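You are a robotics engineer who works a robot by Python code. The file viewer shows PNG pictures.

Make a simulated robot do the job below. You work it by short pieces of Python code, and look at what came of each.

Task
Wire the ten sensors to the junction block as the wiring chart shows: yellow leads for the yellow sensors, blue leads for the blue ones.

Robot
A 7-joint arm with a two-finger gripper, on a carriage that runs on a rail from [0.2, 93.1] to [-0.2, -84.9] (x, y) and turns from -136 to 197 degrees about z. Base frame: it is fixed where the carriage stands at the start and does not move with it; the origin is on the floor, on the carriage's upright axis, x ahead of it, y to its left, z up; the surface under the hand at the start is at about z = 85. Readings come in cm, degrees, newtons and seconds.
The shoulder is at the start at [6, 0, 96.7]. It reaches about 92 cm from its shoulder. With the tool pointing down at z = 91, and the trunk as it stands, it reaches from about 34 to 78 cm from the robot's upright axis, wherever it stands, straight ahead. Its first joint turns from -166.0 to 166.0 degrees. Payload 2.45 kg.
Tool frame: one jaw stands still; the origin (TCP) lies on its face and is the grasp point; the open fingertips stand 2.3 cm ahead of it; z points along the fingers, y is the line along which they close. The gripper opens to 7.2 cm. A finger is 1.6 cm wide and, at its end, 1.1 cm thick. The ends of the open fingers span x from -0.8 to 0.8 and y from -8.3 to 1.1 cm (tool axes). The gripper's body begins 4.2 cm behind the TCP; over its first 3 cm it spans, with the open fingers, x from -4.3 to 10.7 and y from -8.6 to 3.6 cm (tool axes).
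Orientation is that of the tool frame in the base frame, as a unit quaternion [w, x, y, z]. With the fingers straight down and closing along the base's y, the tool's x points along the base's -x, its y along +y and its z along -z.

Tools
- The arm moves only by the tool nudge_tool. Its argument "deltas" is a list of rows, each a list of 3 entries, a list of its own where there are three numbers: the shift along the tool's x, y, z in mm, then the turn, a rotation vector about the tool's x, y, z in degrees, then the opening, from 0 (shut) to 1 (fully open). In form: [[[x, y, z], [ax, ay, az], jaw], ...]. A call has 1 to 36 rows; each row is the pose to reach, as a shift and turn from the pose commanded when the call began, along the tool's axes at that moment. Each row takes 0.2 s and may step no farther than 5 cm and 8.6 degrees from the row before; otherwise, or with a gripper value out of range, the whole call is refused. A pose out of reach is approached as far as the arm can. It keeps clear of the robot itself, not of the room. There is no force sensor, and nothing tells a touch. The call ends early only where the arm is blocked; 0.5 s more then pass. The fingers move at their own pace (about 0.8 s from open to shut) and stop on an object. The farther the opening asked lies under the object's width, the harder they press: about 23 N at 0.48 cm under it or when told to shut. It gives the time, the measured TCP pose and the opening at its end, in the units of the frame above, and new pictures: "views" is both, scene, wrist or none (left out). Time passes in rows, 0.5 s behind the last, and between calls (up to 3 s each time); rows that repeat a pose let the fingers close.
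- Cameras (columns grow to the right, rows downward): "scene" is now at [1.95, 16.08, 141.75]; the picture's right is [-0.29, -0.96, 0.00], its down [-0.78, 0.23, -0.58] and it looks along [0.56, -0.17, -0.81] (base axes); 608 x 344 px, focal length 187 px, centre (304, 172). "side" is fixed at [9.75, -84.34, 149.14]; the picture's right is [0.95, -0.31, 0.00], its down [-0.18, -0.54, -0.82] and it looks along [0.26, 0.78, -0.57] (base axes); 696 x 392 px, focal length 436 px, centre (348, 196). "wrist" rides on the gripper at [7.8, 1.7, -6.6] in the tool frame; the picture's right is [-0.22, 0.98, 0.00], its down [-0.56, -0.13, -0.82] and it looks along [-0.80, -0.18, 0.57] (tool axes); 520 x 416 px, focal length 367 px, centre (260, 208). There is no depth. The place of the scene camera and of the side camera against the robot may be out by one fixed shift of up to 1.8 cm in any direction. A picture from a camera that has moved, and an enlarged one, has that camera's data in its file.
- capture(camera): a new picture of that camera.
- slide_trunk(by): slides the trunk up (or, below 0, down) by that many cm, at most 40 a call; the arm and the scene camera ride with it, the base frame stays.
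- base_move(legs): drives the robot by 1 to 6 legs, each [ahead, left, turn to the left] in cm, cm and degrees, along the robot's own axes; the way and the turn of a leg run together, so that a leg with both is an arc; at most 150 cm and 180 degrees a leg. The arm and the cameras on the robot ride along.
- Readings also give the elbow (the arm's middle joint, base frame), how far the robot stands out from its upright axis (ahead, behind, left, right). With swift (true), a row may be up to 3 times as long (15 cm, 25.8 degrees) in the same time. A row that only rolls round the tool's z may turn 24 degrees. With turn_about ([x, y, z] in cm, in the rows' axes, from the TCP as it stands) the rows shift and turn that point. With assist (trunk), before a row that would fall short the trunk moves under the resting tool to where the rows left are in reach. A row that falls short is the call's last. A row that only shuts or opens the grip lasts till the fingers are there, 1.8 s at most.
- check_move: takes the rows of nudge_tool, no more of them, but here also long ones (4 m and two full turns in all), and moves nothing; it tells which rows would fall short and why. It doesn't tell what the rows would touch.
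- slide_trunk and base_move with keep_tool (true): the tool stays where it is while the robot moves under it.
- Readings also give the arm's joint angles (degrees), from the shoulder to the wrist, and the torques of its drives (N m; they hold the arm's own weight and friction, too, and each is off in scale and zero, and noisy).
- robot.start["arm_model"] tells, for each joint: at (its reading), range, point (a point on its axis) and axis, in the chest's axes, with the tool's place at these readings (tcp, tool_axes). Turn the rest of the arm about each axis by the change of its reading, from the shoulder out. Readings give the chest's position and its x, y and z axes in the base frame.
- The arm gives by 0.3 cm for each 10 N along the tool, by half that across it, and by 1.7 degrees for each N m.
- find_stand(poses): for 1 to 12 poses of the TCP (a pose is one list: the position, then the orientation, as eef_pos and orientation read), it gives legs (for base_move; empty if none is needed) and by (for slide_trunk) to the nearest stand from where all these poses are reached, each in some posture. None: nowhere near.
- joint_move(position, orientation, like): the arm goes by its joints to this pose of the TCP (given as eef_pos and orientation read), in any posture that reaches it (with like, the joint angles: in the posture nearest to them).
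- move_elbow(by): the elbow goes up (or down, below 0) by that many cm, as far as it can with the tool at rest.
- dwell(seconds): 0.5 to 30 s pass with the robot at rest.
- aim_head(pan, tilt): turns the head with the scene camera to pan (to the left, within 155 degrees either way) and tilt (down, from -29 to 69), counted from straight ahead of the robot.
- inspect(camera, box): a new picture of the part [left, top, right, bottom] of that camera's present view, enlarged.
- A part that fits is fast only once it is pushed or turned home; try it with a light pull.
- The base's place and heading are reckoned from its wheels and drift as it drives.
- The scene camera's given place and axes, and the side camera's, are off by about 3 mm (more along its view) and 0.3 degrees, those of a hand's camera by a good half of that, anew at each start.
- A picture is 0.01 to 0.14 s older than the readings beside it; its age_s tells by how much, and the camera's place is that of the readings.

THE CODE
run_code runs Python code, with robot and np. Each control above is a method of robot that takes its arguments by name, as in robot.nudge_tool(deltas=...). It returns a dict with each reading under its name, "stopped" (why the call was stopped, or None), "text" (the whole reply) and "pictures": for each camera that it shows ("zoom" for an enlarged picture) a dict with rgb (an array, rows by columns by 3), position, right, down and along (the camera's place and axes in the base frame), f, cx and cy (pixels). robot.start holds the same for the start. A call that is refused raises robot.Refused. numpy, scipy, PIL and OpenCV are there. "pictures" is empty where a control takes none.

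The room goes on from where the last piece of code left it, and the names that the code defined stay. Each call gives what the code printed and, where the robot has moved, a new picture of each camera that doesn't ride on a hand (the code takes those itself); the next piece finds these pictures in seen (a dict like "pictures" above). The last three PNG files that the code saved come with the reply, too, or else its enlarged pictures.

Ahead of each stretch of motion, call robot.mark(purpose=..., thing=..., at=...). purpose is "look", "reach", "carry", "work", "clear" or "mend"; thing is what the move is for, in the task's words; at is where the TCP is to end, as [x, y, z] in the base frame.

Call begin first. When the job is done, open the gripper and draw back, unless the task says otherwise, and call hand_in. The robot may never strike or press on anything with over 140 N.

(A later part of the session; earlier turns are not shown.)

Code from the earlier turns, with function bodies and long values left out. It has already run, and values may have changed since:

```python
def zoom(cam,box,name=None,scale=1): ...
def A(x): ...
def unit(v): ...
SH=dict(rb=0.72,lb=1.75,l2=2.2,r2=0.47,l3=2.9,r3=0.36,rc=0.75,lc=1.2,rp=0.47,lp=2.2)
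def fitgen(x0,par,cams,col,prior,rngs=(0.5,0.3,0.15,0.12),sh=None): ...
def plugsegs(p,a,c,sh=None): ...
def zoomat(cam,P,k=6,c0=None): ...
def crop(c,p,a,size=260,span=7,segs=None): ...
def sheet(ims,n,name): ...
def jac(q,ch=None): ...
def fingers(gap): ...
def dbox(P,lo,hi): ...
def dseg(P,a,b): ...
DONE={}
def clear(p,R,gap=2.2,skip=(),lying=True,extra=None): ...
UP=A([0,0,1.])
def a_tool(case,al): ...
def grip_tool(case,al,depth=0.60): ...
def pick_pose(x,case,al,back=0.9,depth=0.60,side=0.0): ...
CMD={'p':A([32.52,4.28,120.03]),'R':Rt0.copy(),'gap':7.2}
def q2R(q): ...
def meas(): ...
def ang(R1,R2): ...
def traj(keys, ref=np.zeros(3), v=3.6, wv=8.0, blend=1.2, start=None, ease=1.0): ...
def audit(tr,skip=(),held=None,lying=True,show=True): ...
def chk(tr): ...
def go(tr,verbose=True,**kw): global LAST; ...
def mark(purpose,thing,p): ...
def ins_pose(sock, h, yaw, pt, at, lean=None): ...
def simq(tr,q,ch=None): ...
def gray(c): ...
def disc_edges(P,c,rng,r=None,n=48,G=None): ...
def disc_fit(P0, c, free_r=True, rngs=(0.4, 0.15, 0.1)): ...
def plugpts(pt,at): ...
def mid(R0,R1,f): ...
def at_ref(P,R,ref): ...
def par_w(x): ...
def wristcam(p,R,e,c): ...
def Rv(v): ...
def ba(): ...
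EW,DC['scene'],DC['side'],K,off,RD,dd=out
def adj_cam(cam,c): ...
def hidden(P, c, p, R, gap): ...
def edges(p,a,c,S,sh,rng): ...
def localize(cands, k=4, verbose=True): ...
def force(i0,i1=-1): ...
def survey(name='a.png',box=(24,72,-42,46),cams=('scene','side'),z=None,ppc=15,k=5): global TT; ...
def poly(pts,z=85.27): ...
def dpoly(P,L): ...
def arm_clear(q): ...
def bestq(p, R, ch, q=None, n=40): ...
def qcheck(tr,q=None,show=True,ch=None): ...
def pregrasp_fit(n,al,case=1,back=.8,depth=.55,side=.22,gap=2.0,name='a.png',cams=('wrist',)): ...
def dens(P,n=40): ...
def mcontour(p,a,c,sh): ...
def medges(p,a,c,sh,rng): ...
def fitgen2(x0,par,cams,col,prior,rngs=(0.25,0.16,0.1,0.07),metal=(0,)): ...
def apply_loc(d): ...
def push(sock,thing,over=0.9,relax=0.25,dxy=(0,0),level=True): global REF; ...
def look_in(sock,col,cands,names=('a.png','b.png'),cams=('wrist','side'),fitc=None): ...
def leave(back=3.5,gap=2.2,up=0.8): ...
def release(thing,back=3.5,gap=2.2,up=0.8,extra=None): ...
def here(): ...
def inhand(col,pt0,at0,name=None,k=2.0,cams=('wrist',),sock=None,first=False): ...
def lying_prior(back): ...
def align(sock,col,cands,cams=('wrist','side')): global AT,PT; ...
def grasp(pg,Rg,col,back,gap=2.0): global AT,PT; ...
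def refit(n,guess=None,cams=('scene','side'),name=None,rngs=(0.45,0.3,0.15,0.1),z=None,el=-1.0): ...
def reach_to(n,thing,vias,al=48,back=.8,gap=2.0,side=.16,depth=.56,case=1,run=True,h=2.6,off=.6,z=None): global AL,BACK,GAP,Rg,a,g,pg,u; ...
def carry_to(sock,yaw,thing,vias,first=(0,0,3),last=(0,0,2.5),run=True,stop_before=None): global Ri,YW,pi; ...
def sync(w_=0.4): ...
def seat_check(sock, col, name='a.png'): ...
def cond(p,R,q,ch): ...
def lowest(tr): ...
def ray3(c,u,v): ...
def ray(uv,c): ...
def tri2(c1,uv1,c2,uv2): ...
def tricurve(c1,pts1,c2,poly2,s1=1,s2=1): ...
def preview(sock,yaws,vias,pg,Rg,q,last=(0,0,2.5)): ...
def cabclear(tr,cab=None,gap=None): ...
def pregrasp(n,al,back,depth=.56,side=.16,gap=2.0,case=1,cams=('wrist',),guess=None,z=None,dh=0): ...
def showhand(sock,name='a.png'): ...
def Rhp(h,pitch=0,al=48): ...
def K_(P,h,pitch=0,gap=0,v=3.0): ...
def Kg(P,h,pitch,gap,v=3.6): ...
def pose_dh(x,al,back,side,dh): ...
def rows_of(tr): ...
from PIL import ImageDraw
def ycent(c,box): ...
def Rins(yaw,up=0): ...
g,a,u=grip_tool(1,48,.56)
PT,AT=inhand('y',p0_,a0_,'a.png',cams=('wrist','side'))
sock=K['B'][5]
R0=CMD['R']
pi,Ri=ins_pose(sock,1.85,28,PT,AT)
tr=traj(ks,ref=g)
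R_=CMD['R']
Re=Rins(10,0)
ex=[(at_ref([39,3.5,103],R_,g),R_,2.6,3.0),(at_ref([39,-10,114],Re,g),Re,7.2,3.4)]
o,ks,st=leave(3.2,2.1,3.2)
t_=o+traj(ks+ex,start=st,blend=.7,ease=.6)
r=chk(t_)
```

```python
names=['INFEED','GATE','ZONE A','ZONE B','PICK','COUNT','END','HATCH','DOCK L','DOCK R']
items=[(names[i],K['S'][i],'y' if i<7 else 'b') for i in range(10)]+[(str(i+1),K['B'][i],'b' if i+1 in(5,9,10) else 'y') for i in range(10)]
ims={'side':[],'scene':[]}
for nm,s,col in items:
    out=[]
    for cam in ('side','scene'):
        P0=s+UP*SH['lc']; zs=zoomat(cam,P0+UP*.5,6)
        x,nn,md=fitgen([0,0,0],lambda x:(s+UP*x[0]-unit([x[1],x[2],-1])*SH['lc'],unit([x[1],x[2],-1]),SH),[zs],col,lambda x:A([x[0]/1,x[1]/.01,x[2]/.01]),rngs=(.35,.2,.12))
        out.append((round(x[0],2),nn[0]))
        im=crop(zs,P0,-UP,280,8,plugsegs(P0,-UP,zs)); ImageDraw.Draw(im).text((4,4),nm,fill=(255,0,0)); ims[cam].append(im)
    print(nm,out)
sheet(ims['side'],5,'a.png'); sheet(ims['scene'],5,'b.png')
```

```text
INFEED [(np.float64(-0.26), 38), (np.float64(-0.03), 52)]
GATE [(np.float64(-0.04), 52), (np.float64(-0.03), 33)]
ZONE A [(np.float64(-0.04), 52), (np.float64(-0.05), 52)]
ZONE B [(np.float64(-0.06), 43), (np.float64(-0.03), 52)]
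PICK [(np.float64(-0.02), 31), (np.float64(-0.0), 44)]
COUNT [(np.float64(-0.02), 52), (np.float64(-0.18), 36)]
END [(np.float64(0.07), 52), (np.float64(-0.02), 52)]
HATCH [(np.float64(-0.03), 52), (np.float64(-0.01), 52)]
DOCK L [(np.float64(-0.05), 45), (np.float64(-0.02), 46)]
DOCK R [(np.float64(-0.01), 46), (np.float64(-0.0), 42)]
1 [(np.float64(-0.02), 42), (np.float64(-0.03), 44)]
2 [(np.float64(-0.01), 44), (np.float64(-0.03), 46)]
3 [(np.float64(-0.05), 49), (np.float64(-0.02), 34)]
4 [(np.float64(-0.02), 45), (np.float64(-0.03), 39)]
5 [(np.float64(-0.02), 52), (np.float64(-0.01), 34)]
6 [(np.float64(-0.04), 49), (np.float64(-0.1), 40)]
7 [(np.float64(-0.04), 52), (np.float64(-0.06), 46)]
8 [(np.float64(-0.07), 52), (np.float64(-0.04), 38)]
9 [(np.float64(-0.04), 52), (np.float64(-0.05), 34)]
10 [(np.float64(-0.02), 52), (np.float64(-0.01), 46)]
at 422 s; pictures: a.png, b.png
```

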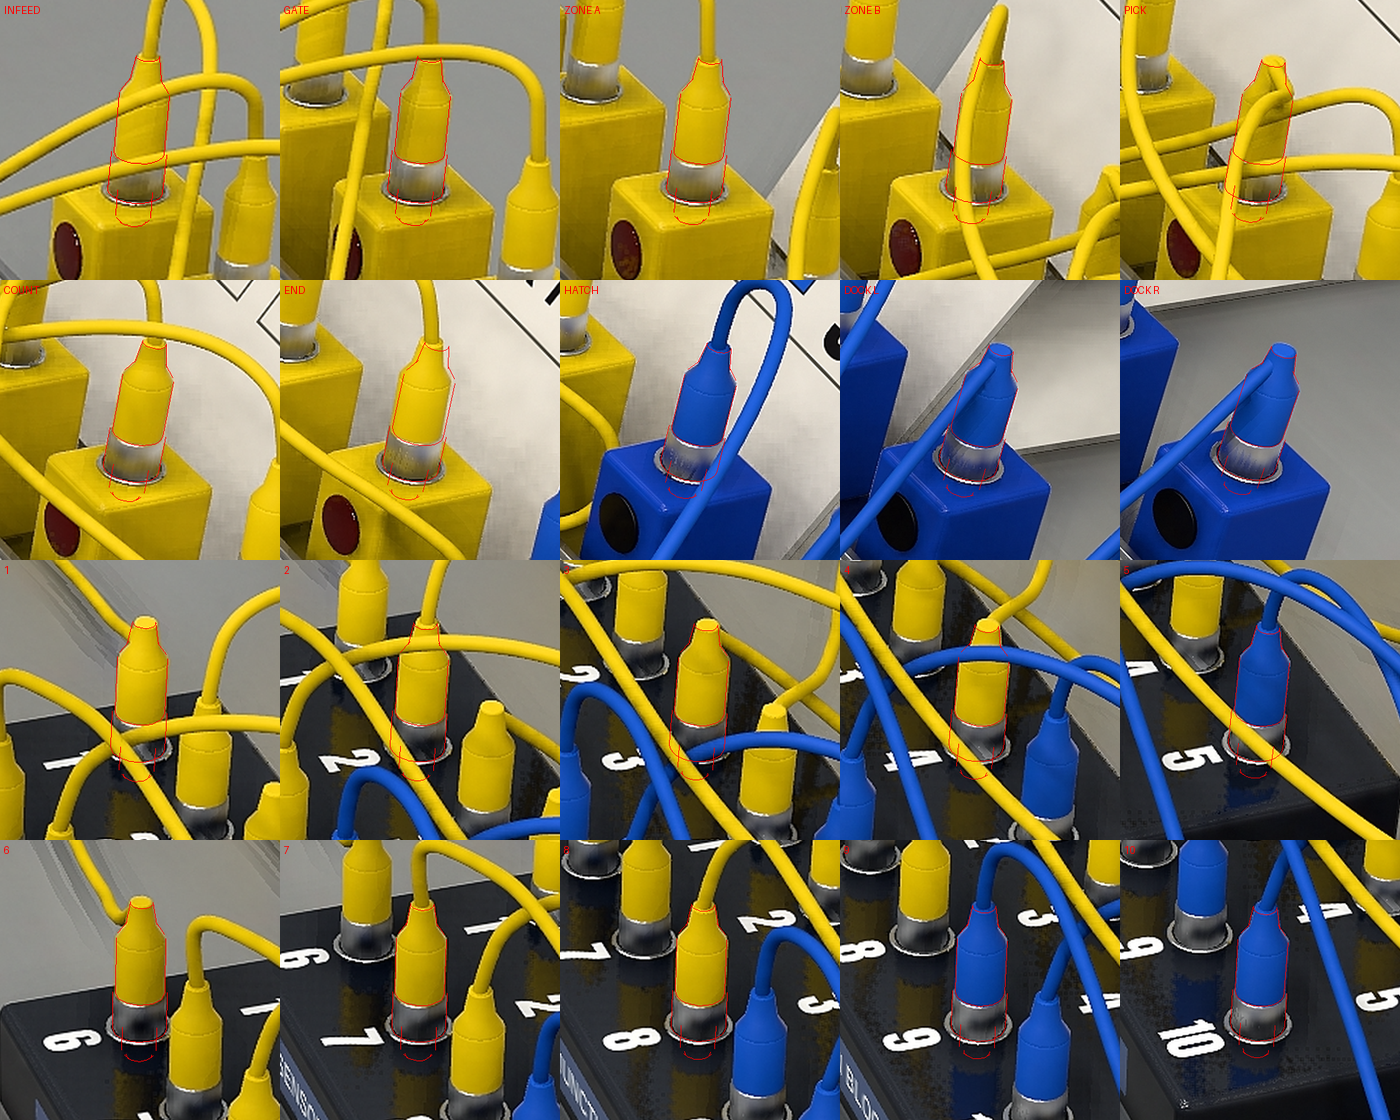

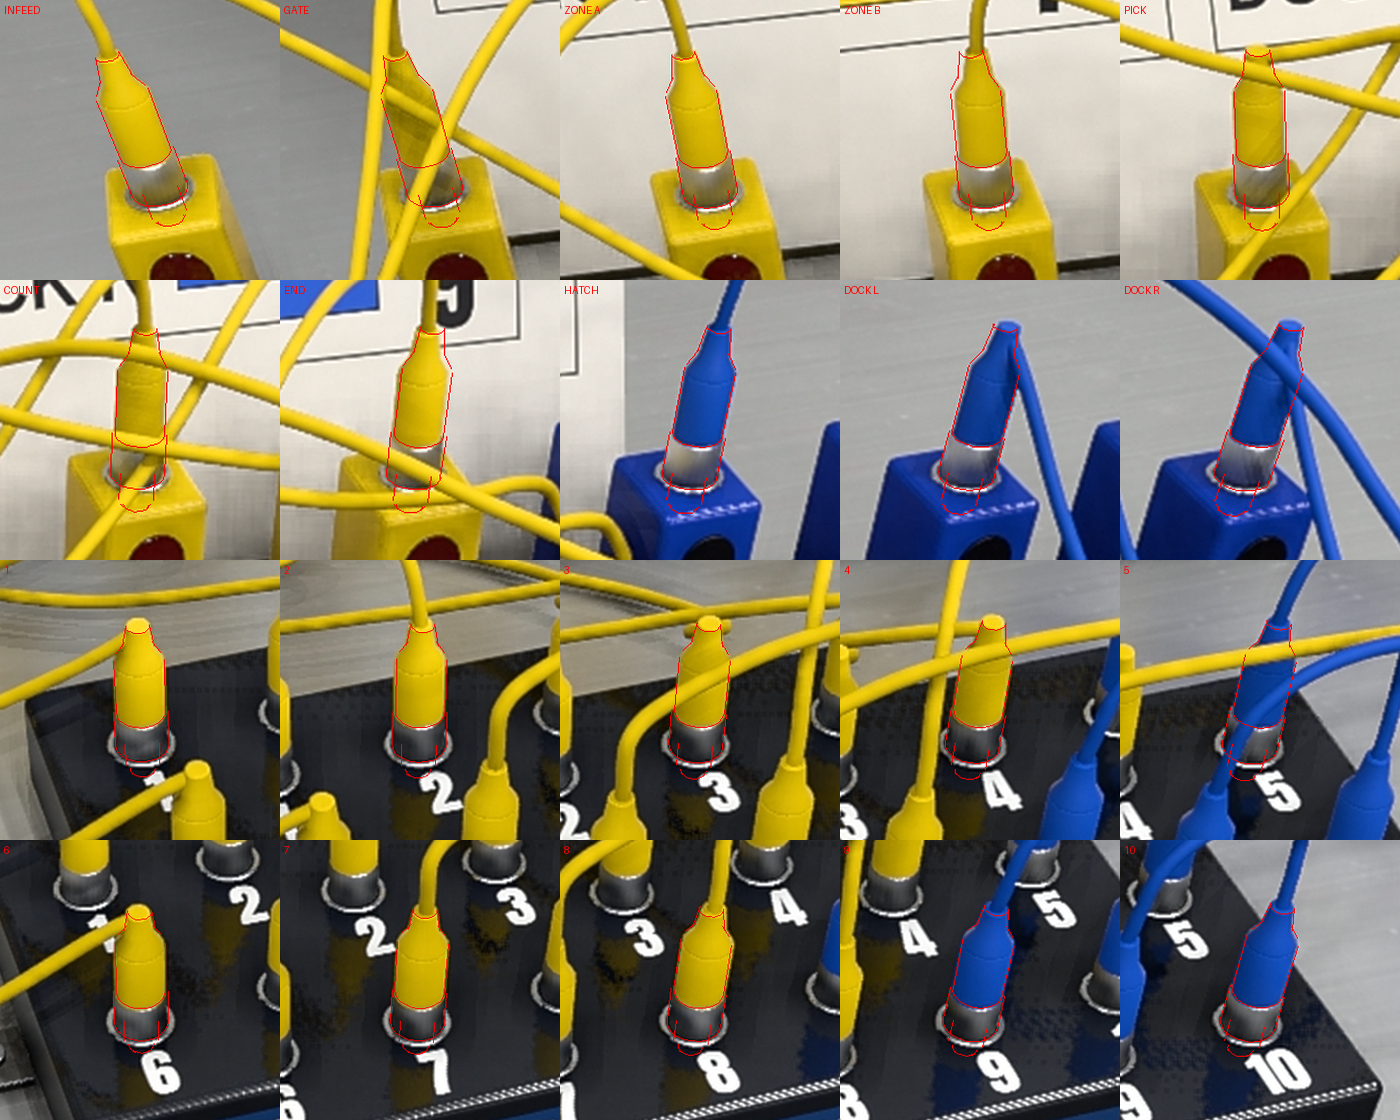

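```python
for nm,s,col in items:
    P0=s+UP*SH['lc']; Z=[zoomat(cam,P0+UP*.5,6) for cam in ('side','scene')]
    def par2(x):
        a_=unit([x[1],x[2],-1]); return s+A([x[3],x[4],x[0]])-a_*SH['lc'],a_,SH
    x,nn,md=fitgen([0,0,0,0,0],par2,Z,col,lambda x:A([x[0]/1,x[1]/.2,x[2]/.2,x[3]/.1,x[4]/.1]),rngs=(.25,.15,.1))
    print(nm,'h',round(x[0],3),'lean',np.degrees(x[1:3]).round(1),'xy',x[3:].round(2),nn,round(md,2))
s=K['S'][6]; ims_=[]
for ss in (K['S'][5],K['S'][6]):
    for cam in ('side','scene'):
        zs=zoomat(cam,ss+UP*1.5,6); ims_.append(crop(zs,ss+UP*1.6,-UP,600,6,[]))
sheet(ims_,2,'a.png')
```

```text
INFEED h -0.032 lean [-0.5  0.7] xy [-0.01  0.01] [32, 52] 0.06
GATE h -0.035 lean [-1.1 -0.5] xy [-0.02 -0.02] [52, 32] 0.07
ZONE A h -0.021 lean [1.2 0.7] xy [-0.01  0.  ] [52, 52] 0.26
ZONE B h -0.004 lean [1.  1.7] xy [-0.01 -0.01] [42, 52] 0.26
PICK h -0.016 lean [-0.9  0.4] xy [-0.01  0.03] [31, 45] 0.22
COUNT h -0.042 lean [-0.   0.1] xy [0.01 0.04] [52, 31] 0.15
END h 0.001 lean [ 1.1 -1.8] xy [-0.01  0.03] [52, 52] 0.2
HATCH h -0.021 lean [0.6 0.6] xy [0.01 0.01] [52, 52] 0.3
DOCK L h -0.003 lean [1.3 1.3] xy [-0.01  0.01] [38, 45] 0.21
DOCK R h -0.014 lean [-0.2 -0.3] xy [-0.01 -0.01] [45, 42] 0.26
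1 h -0.017 lean [-1.4 -1.2] xy [-0.05 -0.09] [42, 44] 0.33
2 h -0.014 lean [-1.8 -1.9] xy [-0.04 -0.08] [44, 46] 0.45
3 h -0.002 lean [-2.  -2.7] xy [-0.08 -0.18] [49, 31] 0.39
4 h -0.003 lean [-1.8 -1.7] xy [-0.07 -0.09] [45, 43] 0.47
5 h -0.004 lean [-0.7 -0.8] xy [-0.05 -0.03] [49, 35] 0.46
6 h -0.031 lean [-0.1 -0.3] xy [-0.03 -0.04] [49, 39] 0.37
7 h -0.017 lean [-2.7 -2.7] xy [-0.13 -0.14] [52, 46] 0.49
8 h -0.055 lean [-0.9  0.1] xy [-0.02  0.  ] [52, 40] 0.47
9 h -0.006 lean [-1.  -1.9] xy [-0.08 -0.08] [52, 36] 0.66
10 h -0.005 lean [-1.4 -0.9] xy [-0.06 -0.03] [52, 46] 0.59
at 422 s; pictures: a.png
```

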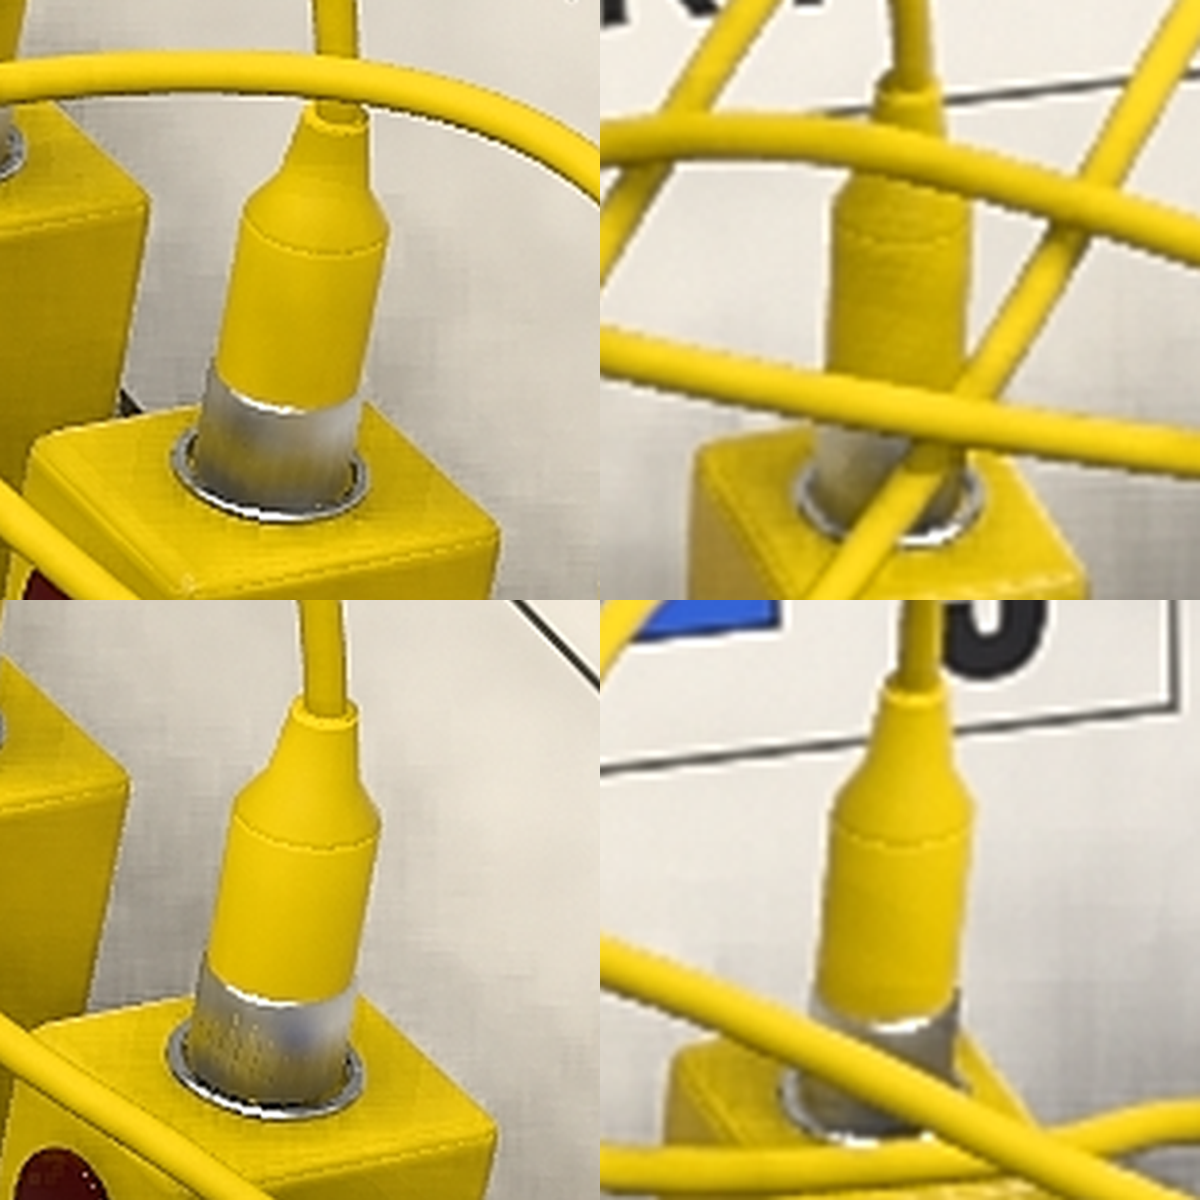

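Request:
hand_in()

```text
Handed in.
```

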